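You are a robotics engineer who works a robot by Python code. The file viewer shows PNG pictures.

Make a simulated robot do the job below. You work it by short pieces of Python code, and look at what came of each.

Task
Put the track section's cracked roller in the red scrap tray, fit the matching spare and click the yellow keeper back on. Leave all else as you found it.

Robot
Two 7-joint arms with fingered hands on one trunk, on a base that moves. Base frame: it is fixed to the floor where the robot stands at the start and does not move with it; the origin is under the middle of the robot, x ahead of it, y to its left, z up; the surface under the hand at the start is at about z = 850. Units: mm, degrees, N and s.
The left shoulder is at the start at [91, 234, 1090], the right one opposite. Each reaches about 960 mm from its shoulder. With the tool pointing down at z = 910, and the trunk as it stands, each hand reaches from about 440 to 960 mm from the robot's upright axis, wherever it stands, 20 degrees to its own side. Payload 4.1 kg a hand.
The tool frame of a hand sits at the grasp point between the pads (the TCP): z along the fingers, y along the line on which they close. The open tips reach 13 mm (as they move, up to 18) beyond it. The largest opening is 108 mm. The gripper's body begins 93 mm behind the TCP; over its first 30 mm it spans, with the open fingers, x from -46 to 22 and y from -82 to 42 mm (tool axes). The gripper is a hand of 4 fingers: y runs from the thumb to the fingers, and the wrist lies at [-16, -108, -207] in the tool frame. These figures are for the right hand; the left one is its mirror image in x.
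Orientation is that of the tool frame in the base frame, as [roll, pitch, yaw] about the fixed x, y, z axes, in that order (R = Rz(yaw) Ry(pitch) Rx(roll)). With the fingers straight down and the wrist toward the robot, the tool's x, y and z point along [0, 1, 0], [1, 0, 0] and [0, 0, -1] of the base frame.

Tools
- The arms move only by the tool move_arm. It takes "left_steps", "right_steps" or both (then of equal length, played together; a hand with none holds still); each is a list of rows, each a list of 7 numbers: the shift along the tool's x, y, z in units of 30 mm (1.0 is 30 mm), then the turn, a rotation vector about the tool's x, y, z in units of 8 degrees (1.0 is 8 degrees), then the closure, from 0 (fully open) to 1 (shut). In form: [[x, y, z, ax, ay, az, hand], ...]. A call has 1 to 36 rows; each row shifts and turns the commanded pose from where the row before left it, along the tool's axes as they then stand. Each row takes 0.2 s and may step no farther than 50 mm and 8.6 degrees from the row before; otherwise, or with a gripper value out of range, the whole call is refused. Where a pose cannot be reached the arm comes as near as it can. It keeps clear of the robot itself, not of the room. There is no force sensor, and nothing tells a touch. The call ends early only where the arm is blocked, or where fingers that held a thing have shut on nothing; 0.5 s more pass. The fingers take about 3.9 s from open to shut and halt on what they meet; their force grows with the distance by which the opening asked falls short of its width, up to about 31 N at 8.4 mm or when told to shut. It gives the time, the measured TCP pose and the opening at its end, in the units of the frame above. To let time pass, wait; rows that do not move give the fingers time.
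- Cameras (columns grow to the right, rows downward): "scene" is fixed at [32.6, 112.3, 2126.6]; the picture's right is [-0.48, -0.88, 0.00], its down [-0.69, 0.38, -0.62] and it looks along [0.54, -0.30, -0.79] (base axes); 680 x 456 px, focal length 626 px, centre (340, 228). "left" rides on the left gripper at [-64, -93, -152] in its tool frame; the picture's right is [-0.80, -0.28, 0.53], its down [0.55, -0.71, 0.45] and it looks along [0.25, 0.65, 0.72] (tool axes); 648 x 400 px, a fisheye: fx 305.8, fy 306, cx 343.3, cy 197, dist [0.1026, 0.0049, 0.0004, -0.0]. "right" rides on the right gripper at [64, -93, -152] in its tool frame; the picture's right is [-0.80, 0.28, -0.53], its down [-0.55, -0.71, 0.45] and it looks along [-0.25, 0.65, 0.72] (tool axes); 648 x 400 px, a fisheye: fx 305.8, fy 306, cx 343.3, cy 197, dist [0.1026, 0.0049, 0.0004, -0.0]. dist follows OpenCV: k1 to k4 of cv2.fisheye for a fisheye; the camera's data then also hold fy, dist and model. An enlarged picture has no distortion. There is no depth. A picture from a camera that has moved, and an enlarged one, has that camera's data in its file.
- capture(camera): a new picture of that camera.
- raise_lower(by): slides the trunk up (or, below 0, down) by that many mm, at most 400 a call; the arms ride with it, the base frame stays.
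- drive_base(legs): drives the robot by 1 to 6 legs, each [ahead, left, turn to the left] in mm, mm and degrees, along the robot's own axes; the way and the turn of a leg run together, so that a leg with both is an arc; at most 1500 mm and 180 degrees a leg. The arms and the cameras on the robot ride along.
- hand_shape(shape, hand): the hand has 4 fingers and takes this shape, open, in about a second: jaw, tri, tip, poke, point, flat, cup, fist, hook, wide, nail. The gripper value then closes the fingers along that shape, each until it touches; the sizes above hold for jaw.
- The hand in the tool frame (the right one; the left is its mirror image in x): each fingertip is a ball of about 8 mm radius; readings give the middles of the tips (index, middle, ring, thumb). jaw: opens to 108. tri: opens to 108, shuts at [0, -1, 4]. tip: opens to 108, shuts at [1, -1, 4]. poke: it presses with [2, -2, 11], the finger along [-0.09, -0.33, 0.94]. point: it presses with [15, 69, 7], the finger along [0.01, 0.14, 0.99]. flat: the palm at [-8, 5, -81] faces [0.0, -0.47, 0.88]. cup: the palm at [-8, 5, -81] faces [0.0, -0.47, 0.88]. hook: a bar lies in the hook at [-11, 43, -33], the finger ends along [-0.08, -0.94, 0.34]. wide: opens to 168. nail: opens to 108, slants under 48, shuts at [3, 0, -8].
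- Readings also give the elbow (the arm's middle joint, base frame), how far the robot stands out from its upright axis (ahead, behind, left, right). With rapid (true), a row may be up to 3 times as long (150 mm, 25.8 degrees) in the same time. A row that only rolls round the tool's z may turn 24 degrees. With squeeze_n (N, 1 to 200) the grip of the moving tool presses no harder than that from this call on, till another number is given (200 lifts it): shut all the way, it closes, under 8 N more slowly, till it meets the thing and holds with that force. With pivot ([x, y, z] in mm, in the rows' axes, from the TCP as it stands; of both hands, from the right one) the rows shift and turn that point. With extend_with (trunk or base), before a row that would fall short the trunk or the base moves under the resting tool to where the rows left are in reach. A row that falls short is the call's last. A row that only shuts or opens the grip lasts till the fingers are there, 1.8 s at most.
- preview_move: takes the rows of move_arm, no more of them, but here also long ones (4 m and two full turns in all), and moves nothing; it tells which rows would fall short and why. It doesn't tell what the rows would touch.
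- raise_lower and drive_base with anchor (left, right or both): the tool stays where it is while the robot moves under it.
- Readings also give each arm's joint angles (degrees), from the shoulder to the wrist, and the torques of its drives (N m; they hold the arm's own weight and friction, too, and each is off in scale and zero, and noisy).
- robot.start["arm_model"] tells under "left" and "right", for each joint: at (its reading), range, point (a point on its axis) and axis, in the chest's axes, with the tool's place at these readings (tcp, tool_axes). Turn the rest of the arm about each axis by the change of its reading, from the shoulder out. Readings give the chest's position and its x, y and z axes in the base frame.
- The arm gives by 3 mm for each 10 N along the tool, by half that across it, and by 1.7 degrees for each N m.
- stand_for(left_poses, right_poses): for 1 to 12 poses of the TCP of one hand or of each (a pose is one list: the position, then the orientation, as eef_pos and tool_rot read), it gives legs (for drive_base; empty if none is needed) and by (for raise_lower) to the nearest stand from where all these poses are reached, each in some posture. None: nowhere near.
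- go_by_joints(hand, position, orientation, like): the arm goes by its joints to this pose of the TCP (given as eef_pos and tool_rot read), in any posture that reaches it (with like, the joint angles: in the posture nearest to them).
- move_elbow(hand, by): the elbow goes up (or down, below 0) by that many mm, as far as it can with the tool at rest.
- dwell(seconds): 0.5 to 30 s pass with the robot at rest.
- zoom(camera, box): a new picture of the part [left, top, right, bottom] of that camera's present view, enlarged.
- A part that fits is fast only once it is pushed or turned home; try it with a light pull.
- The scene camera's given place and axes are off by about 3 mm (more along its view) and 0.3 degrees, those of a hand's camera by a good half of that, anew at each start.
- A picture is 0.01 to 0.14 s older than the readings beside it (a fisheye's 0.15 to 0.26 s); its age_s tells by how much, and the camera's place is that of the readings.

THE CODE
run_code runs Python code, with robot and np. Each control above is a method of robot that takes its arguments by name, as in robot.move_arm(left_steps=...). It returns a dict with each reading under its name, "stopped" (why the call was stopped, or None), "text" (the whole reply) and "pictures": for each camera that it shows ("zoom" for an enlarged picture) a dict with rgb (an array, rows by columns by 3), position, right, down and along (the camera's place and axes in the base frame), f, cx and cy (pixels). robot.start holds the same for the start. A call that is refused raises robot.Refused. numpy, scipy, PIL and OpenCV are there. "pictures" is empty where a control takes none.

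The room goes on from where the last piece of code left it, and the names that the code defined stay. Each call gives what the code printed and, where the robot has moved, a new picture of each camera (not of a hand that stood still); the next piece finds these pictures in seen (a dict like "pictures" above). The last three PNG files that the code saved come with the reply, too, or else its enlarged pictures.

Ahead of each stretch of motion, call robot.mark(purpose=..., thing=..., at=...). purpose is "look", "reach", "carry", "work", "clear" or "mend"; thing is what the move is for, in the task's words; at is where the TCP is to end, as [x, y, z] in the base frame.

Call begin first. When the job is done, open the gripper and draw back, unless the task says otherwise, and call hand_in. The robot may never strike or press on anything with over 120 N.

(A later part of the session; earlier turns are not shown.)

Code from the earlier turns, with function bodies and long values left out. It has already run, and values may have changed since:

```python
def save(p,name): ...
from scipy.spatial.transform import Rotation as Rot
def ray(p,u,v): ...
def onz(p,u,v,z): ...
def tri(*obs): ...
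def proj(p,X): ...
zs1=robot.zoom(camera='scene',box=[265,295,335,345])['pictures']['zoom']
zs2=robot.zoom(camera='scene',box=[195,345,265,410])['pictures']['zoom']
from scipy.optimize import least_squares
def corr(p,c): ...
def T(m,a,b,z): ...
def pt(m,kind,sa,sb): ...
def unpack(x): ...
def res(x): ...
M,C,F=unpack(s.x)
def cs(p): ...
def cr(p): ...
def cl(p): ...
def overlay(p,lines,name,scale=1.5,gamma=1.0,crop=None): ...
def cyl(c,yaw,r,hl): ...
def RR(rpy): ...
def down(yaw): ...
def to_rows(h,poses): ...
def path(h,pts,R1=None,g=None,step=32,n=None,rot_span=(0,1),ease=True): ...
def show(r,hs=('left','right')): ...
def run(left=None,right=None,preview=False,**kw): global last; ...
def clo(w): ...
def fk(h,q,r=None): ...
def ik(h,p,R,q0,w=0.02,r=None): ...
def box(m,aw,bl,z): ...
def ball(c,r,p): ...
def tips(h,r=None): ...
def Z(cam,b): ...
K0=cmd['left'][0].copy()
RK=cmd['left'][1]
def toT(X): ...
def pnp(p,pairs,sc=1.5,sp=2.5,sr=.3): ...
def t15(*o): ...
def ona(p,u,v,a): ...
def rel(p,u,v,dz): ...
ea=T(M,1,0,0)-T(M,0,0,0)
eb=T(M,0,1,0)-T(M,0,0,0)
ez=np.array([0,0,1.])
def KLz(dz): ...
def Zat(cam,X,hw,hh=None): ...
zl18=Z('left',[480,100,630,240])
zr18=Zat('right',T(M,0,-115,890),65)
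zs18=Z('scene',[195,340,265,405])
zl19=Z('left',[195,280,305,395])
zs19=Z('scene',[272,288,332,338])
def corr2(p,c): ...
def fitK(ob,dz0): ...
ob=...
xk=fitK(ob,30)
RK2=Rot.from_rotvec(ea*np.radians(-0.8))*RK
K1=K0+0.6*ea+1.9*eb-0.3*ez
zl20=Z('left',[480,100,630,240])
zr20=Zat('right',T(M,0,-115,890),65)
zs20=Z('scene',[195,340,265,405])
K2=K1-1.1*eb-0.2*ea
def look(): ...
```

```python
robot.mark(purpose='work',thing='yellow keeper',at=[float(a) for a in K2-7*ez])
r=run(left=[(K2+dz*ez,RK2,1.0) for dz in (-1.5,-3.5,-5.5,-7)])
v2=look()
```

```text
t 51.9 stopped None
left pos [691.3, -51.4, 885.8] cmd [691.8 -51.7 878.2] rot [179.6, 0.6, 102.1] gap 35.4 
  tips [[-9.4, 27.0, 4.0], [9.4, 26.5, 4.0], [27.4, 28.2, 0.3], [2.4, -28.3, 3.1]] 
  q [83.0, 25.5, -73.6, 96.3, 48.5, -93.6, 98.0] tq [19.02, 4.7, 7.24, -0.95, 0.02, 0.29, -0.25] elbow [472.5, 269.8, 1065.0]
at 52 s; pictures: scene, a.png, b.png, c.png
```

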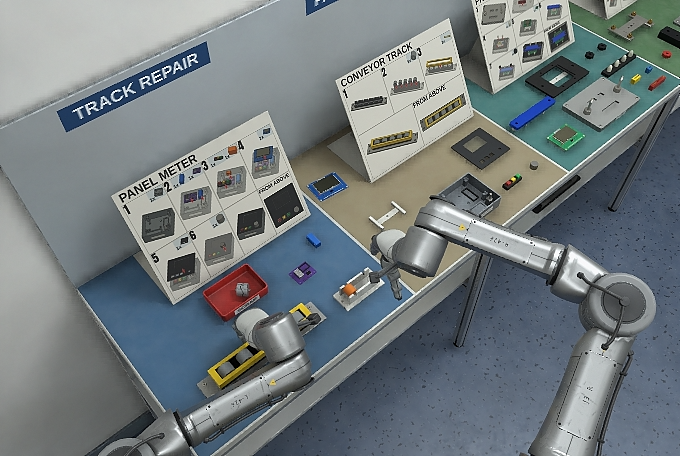

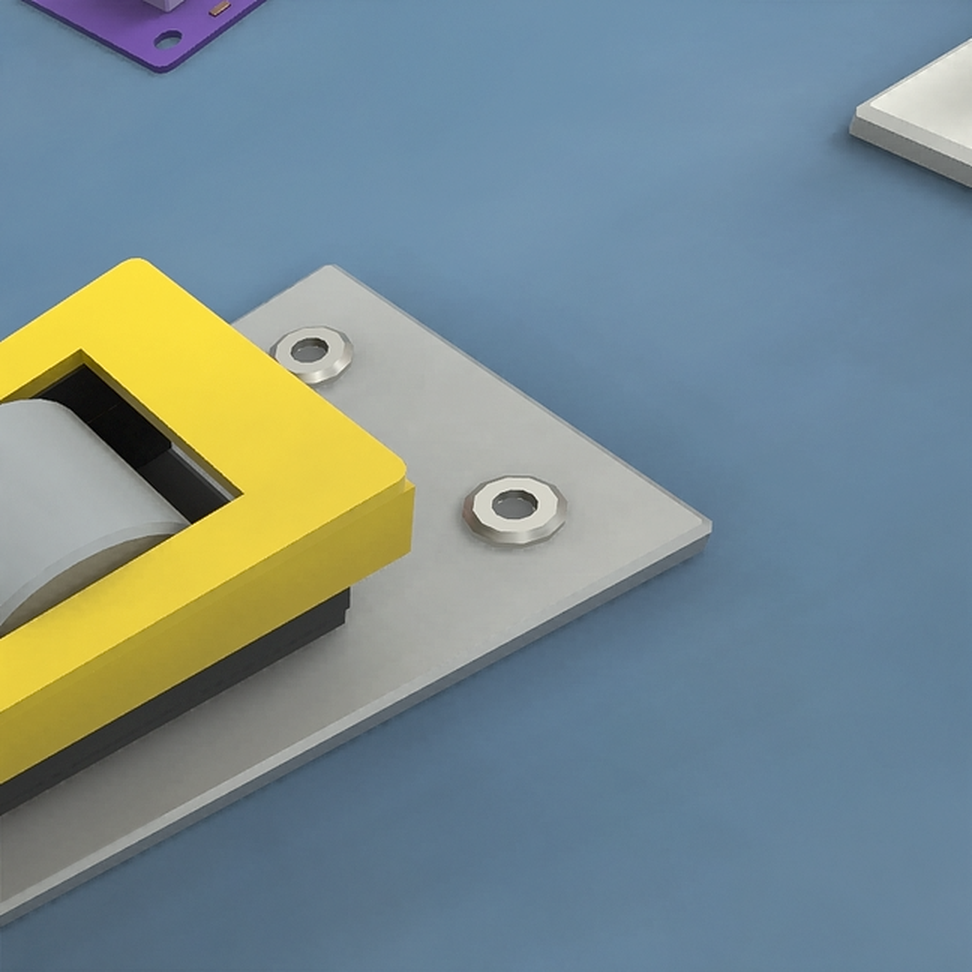

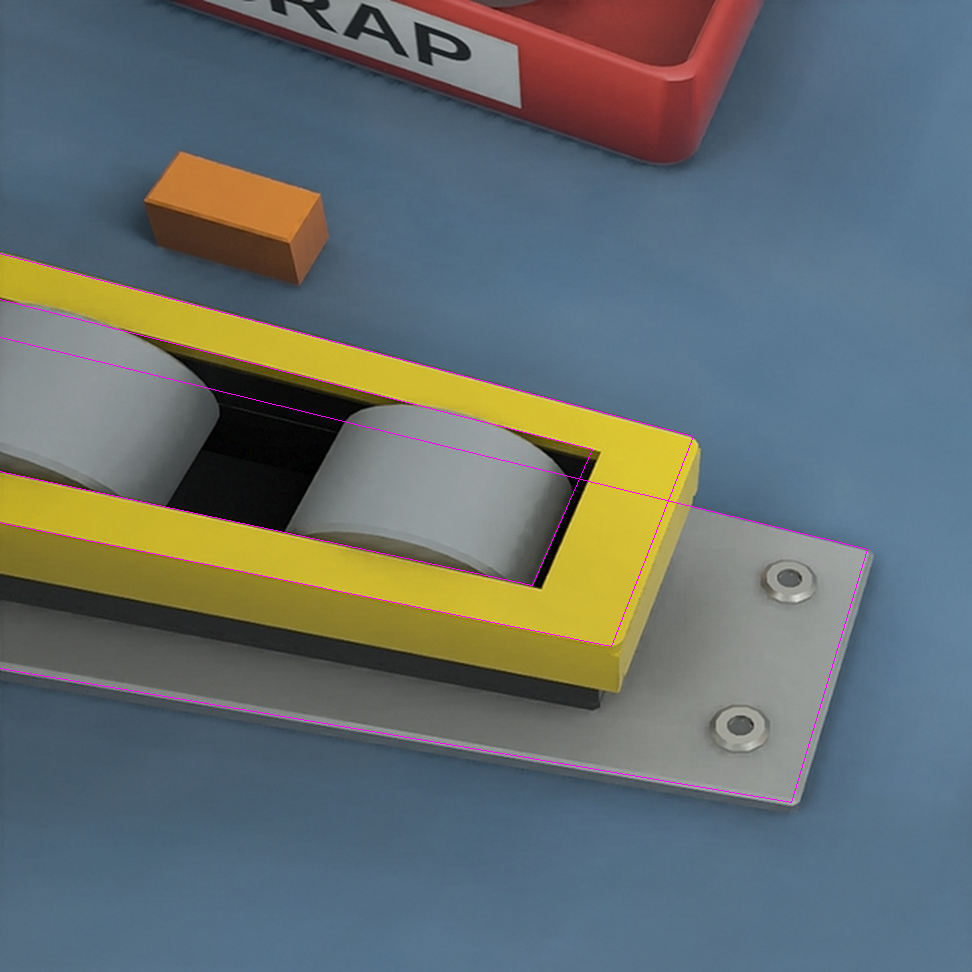

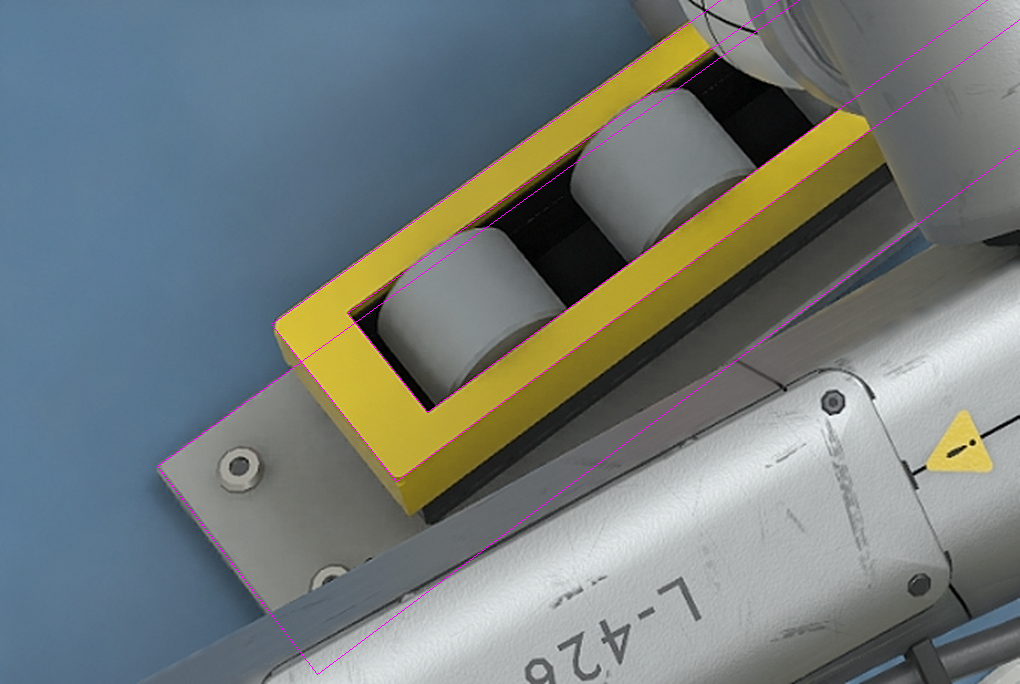

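```python
robot.mark(purpose='work',thing='yellow keeper',at=[float(a) for a in K2+3*ez])
r=run(left=[(K2+dz*ez,RK2,1.0) for dz in (-9,-11,-11,-6,-1,1.5,3)])
v3=look()
```

```text
t 53.8 stopped None
left pos [692.3, -52.1, 887.1] cmd [691.8 -51.7 888.2] rot [-180.0, 0.5, 102.1] gap 35.7 
  tips [[-9.4, 27.0, 4.0], [9.4, 26.5, 4.0], [28.1, 26.7, 0.4], [2.4, -28.3, 3.1]] 
  q [83.0, 25.6, -73.2, 96.6, 48.8, -94.1, 97.8] tq [29.65, 7.7, 14.18, 0.12, -2.94, 0.16, -0.25] elbow [471.9, 270.9, 1064.1]
at 54 s; pictures: scene, a.png, b.png, c.png
```

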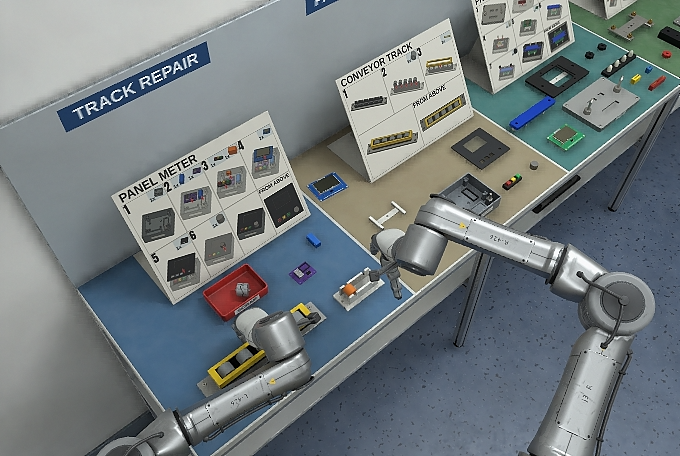

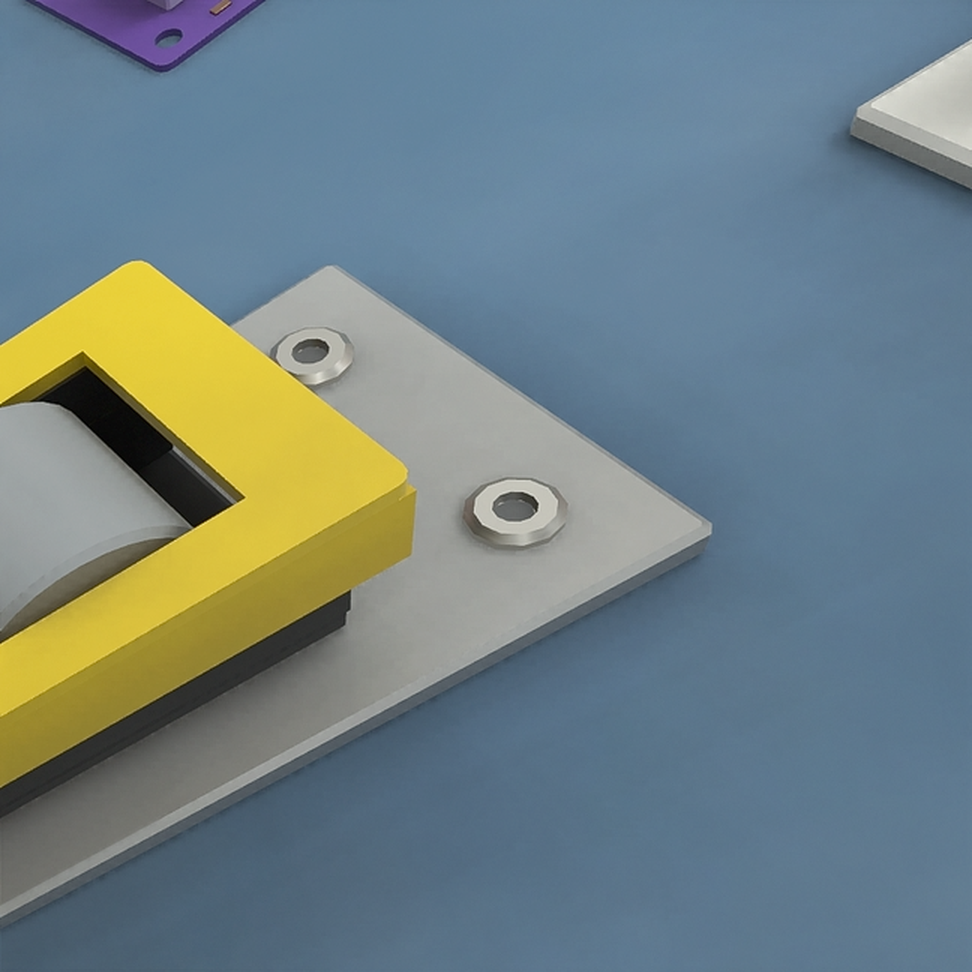

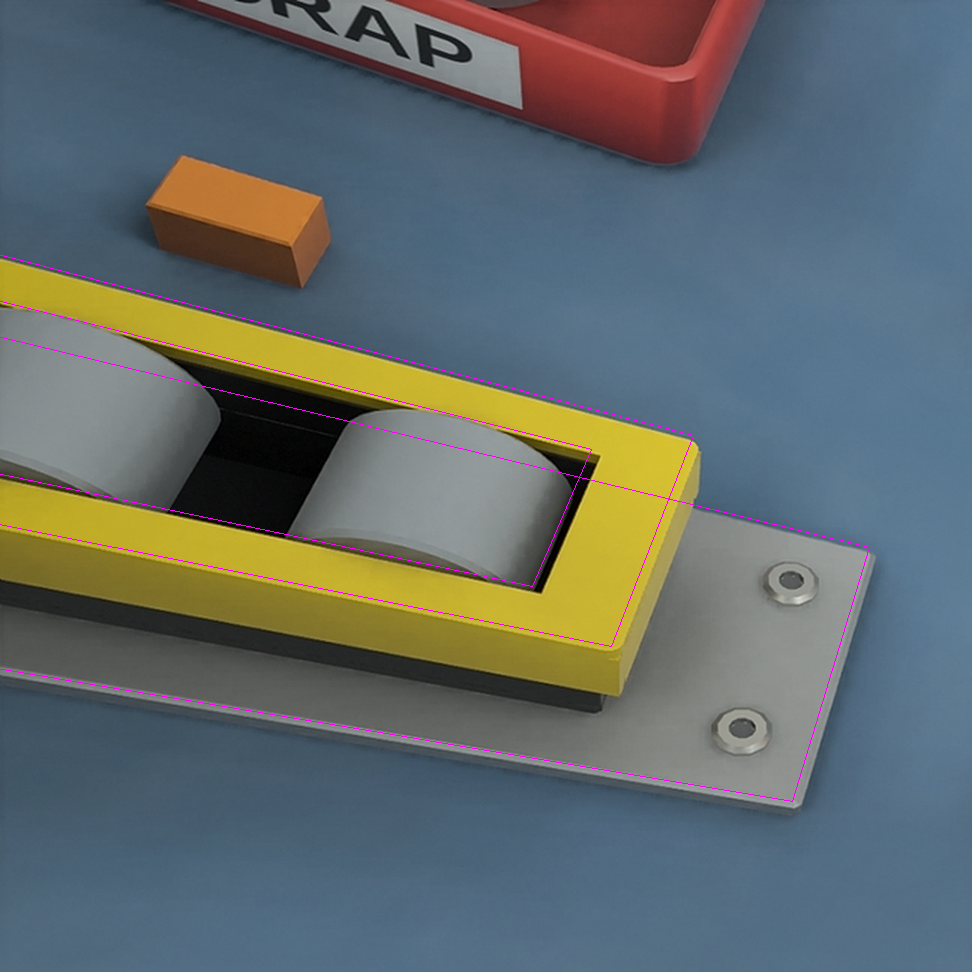

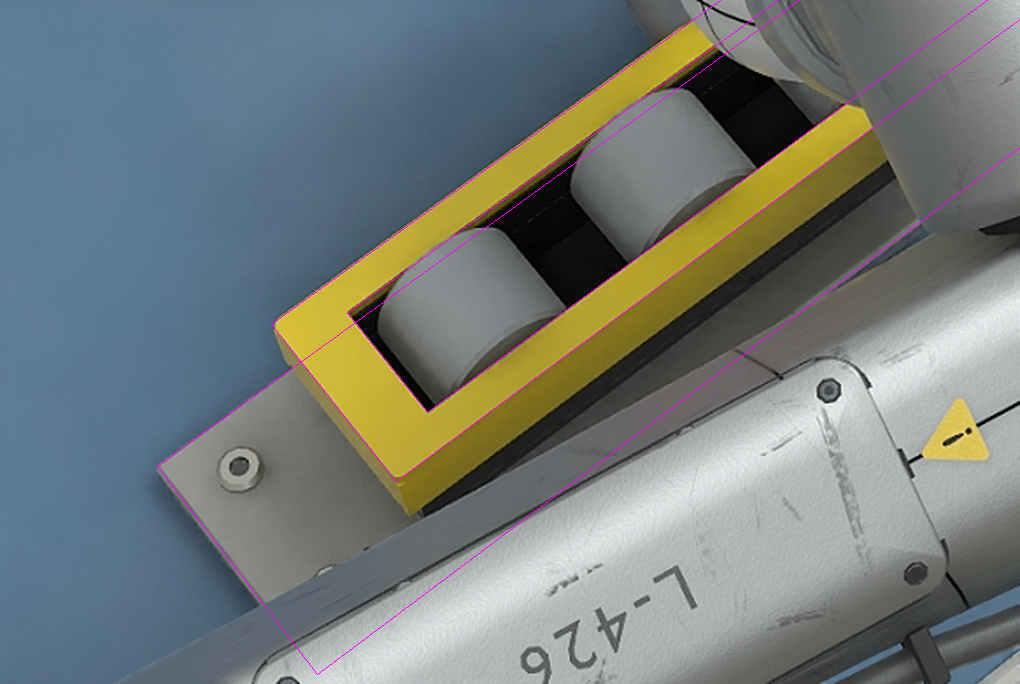

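```python
robot.mark(purpose='clear',thing='yellow keeper',at=[600.,170.,1050.])
r=run(left=[(K2,RK2,1.0),(K2,RK2,clo(60))])
PL=path('left',[K2+42*ez,[660,30,1000],[600,170,1050]],down(92),0.0,step=34,rot_span=(.2,1))
r=run(left=PL)
f1=Z('scene',[265,295,335,345]); f2=Z('scene',[195,345,265,410]); f3=Z('scene',[180,220,410,415])
for a,b in((f1,zs1),(f2,zs2)):
    def ym(p):
        x=p['rgb'].astype(int); return (x[...,0]-x[...,2]>60)&(x[...,1]-x[...,2]>55)&(x[...,1]>0.75*x[...,0])
    A_,B_=ym(a),ym(b); print('IoU',(A_&B_).sum()/(A_|B_).sum())
overlay(cs(f1),KLz(0),'a.png'); overlay(cs(f2),KLz(0),'b.png'); overlay(f3,[],'c.png')
```

```text
t 55.5 stopped None
left pos [692.6, -51.9, 887.3] cmd [691.8 -51.7 885.2] rot [179.9, 0.6, 102.0] gap 60.3 
  tips [[-8.7, 38.1, 3.6], [9.9, 38.1, 4.4], [28.1, 39.7, 0.1], [3.8, -37.9, 3.2]] 
  q [82.9, 25.6, -73.2, 96.5, 48.6, -94.0, 97.8] tq [25.27, 7.26, 11.18, 0.2, -1.6, 0.04, -0.34] elbow [471.9, 270.9, 1064.1]
t 58.7 stopped None
left pos [600.0, 169.3, 1052.2] cmd [ 600.  170. 1050.] rot [-180.0, 0.1, 92.0] gap 104.1 
  tips [[-9.5, 62.7, 3.2], [10.2, 60.4, 3.9], [27.9, 62.2, 1.2], [7.8, -61.6, 1.0]] 
  q [81.8, 63.6, -52.3, 128.0, 70.5, -96.6, 80.5] tq [20.62, 6.38, 10.08, -3.15, -1.52, 0.14, -0.28] elbow [370.7, 486.4, 1150.4]
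IoU 0.9947666717335129
IoU 0.9945959855892949
at 59 s; pictures: scene, left, a.png, b.png, c.png
```

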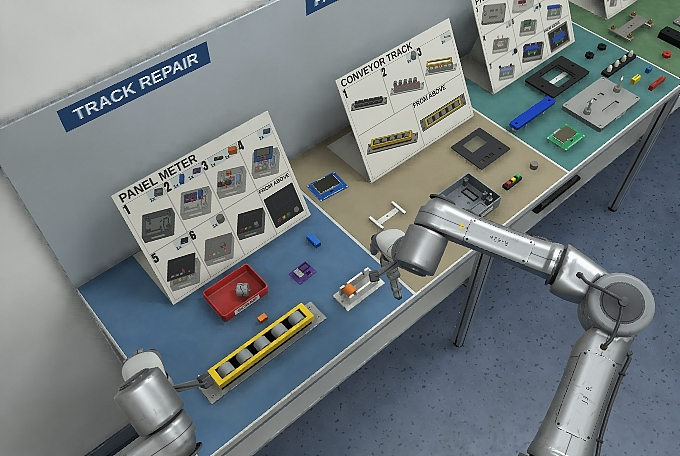

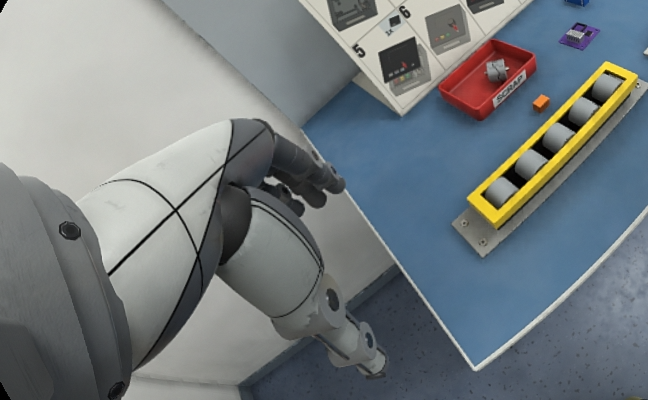

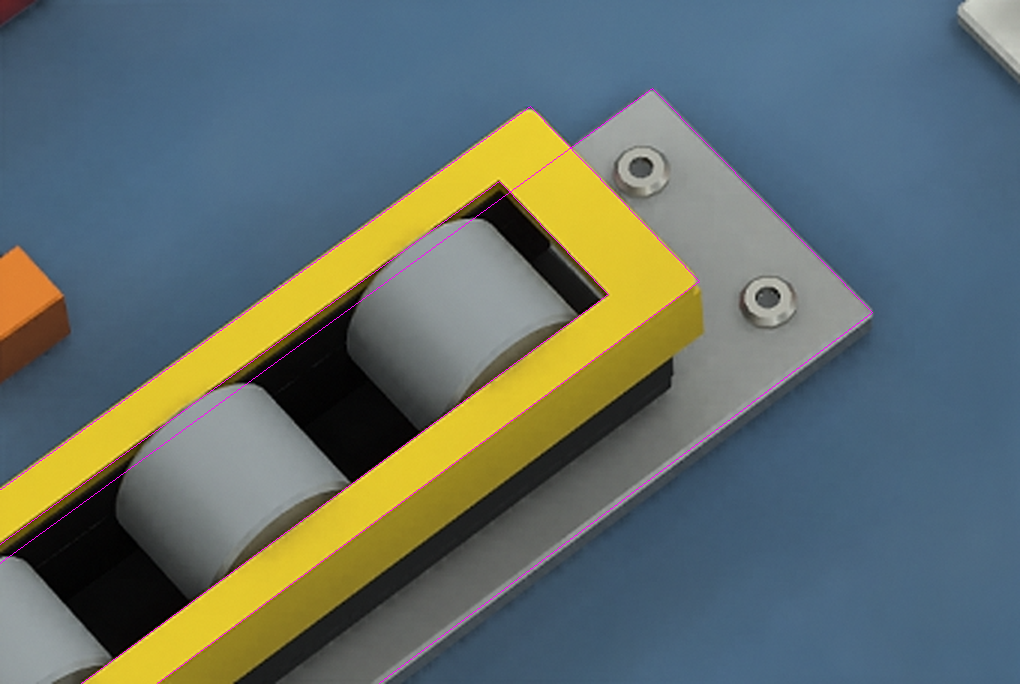

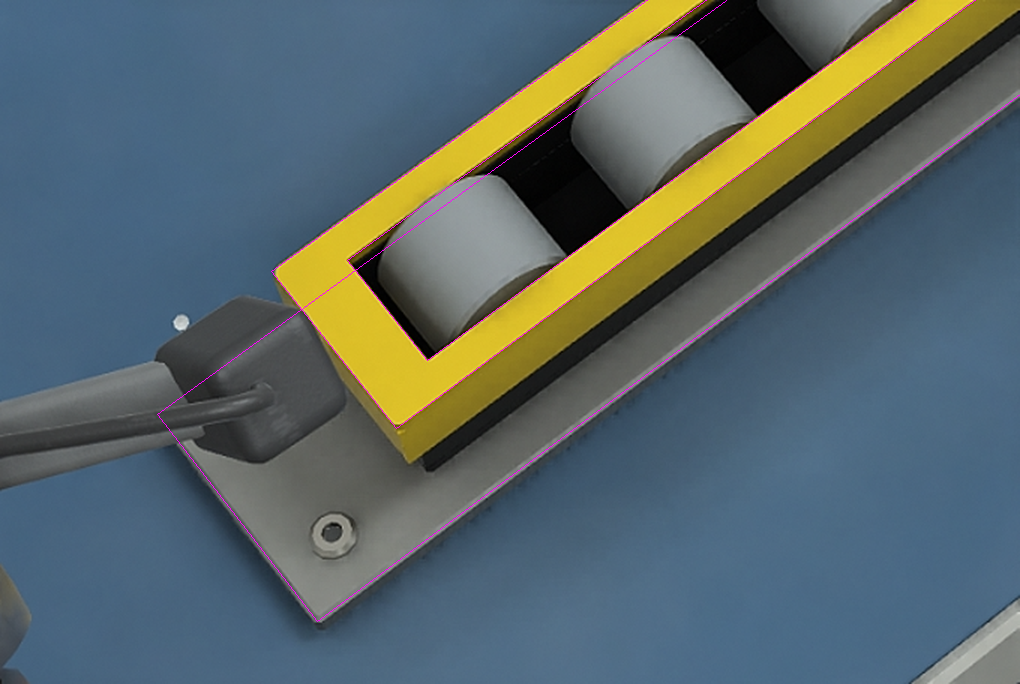

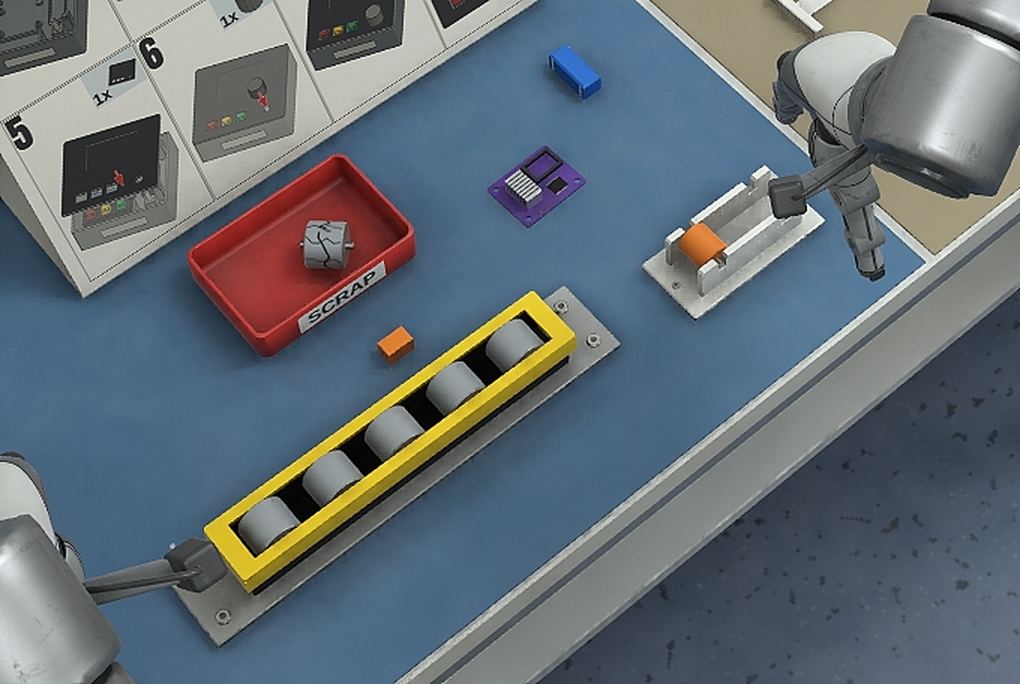

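Request:
hand_in()

```text
Handed in.
```

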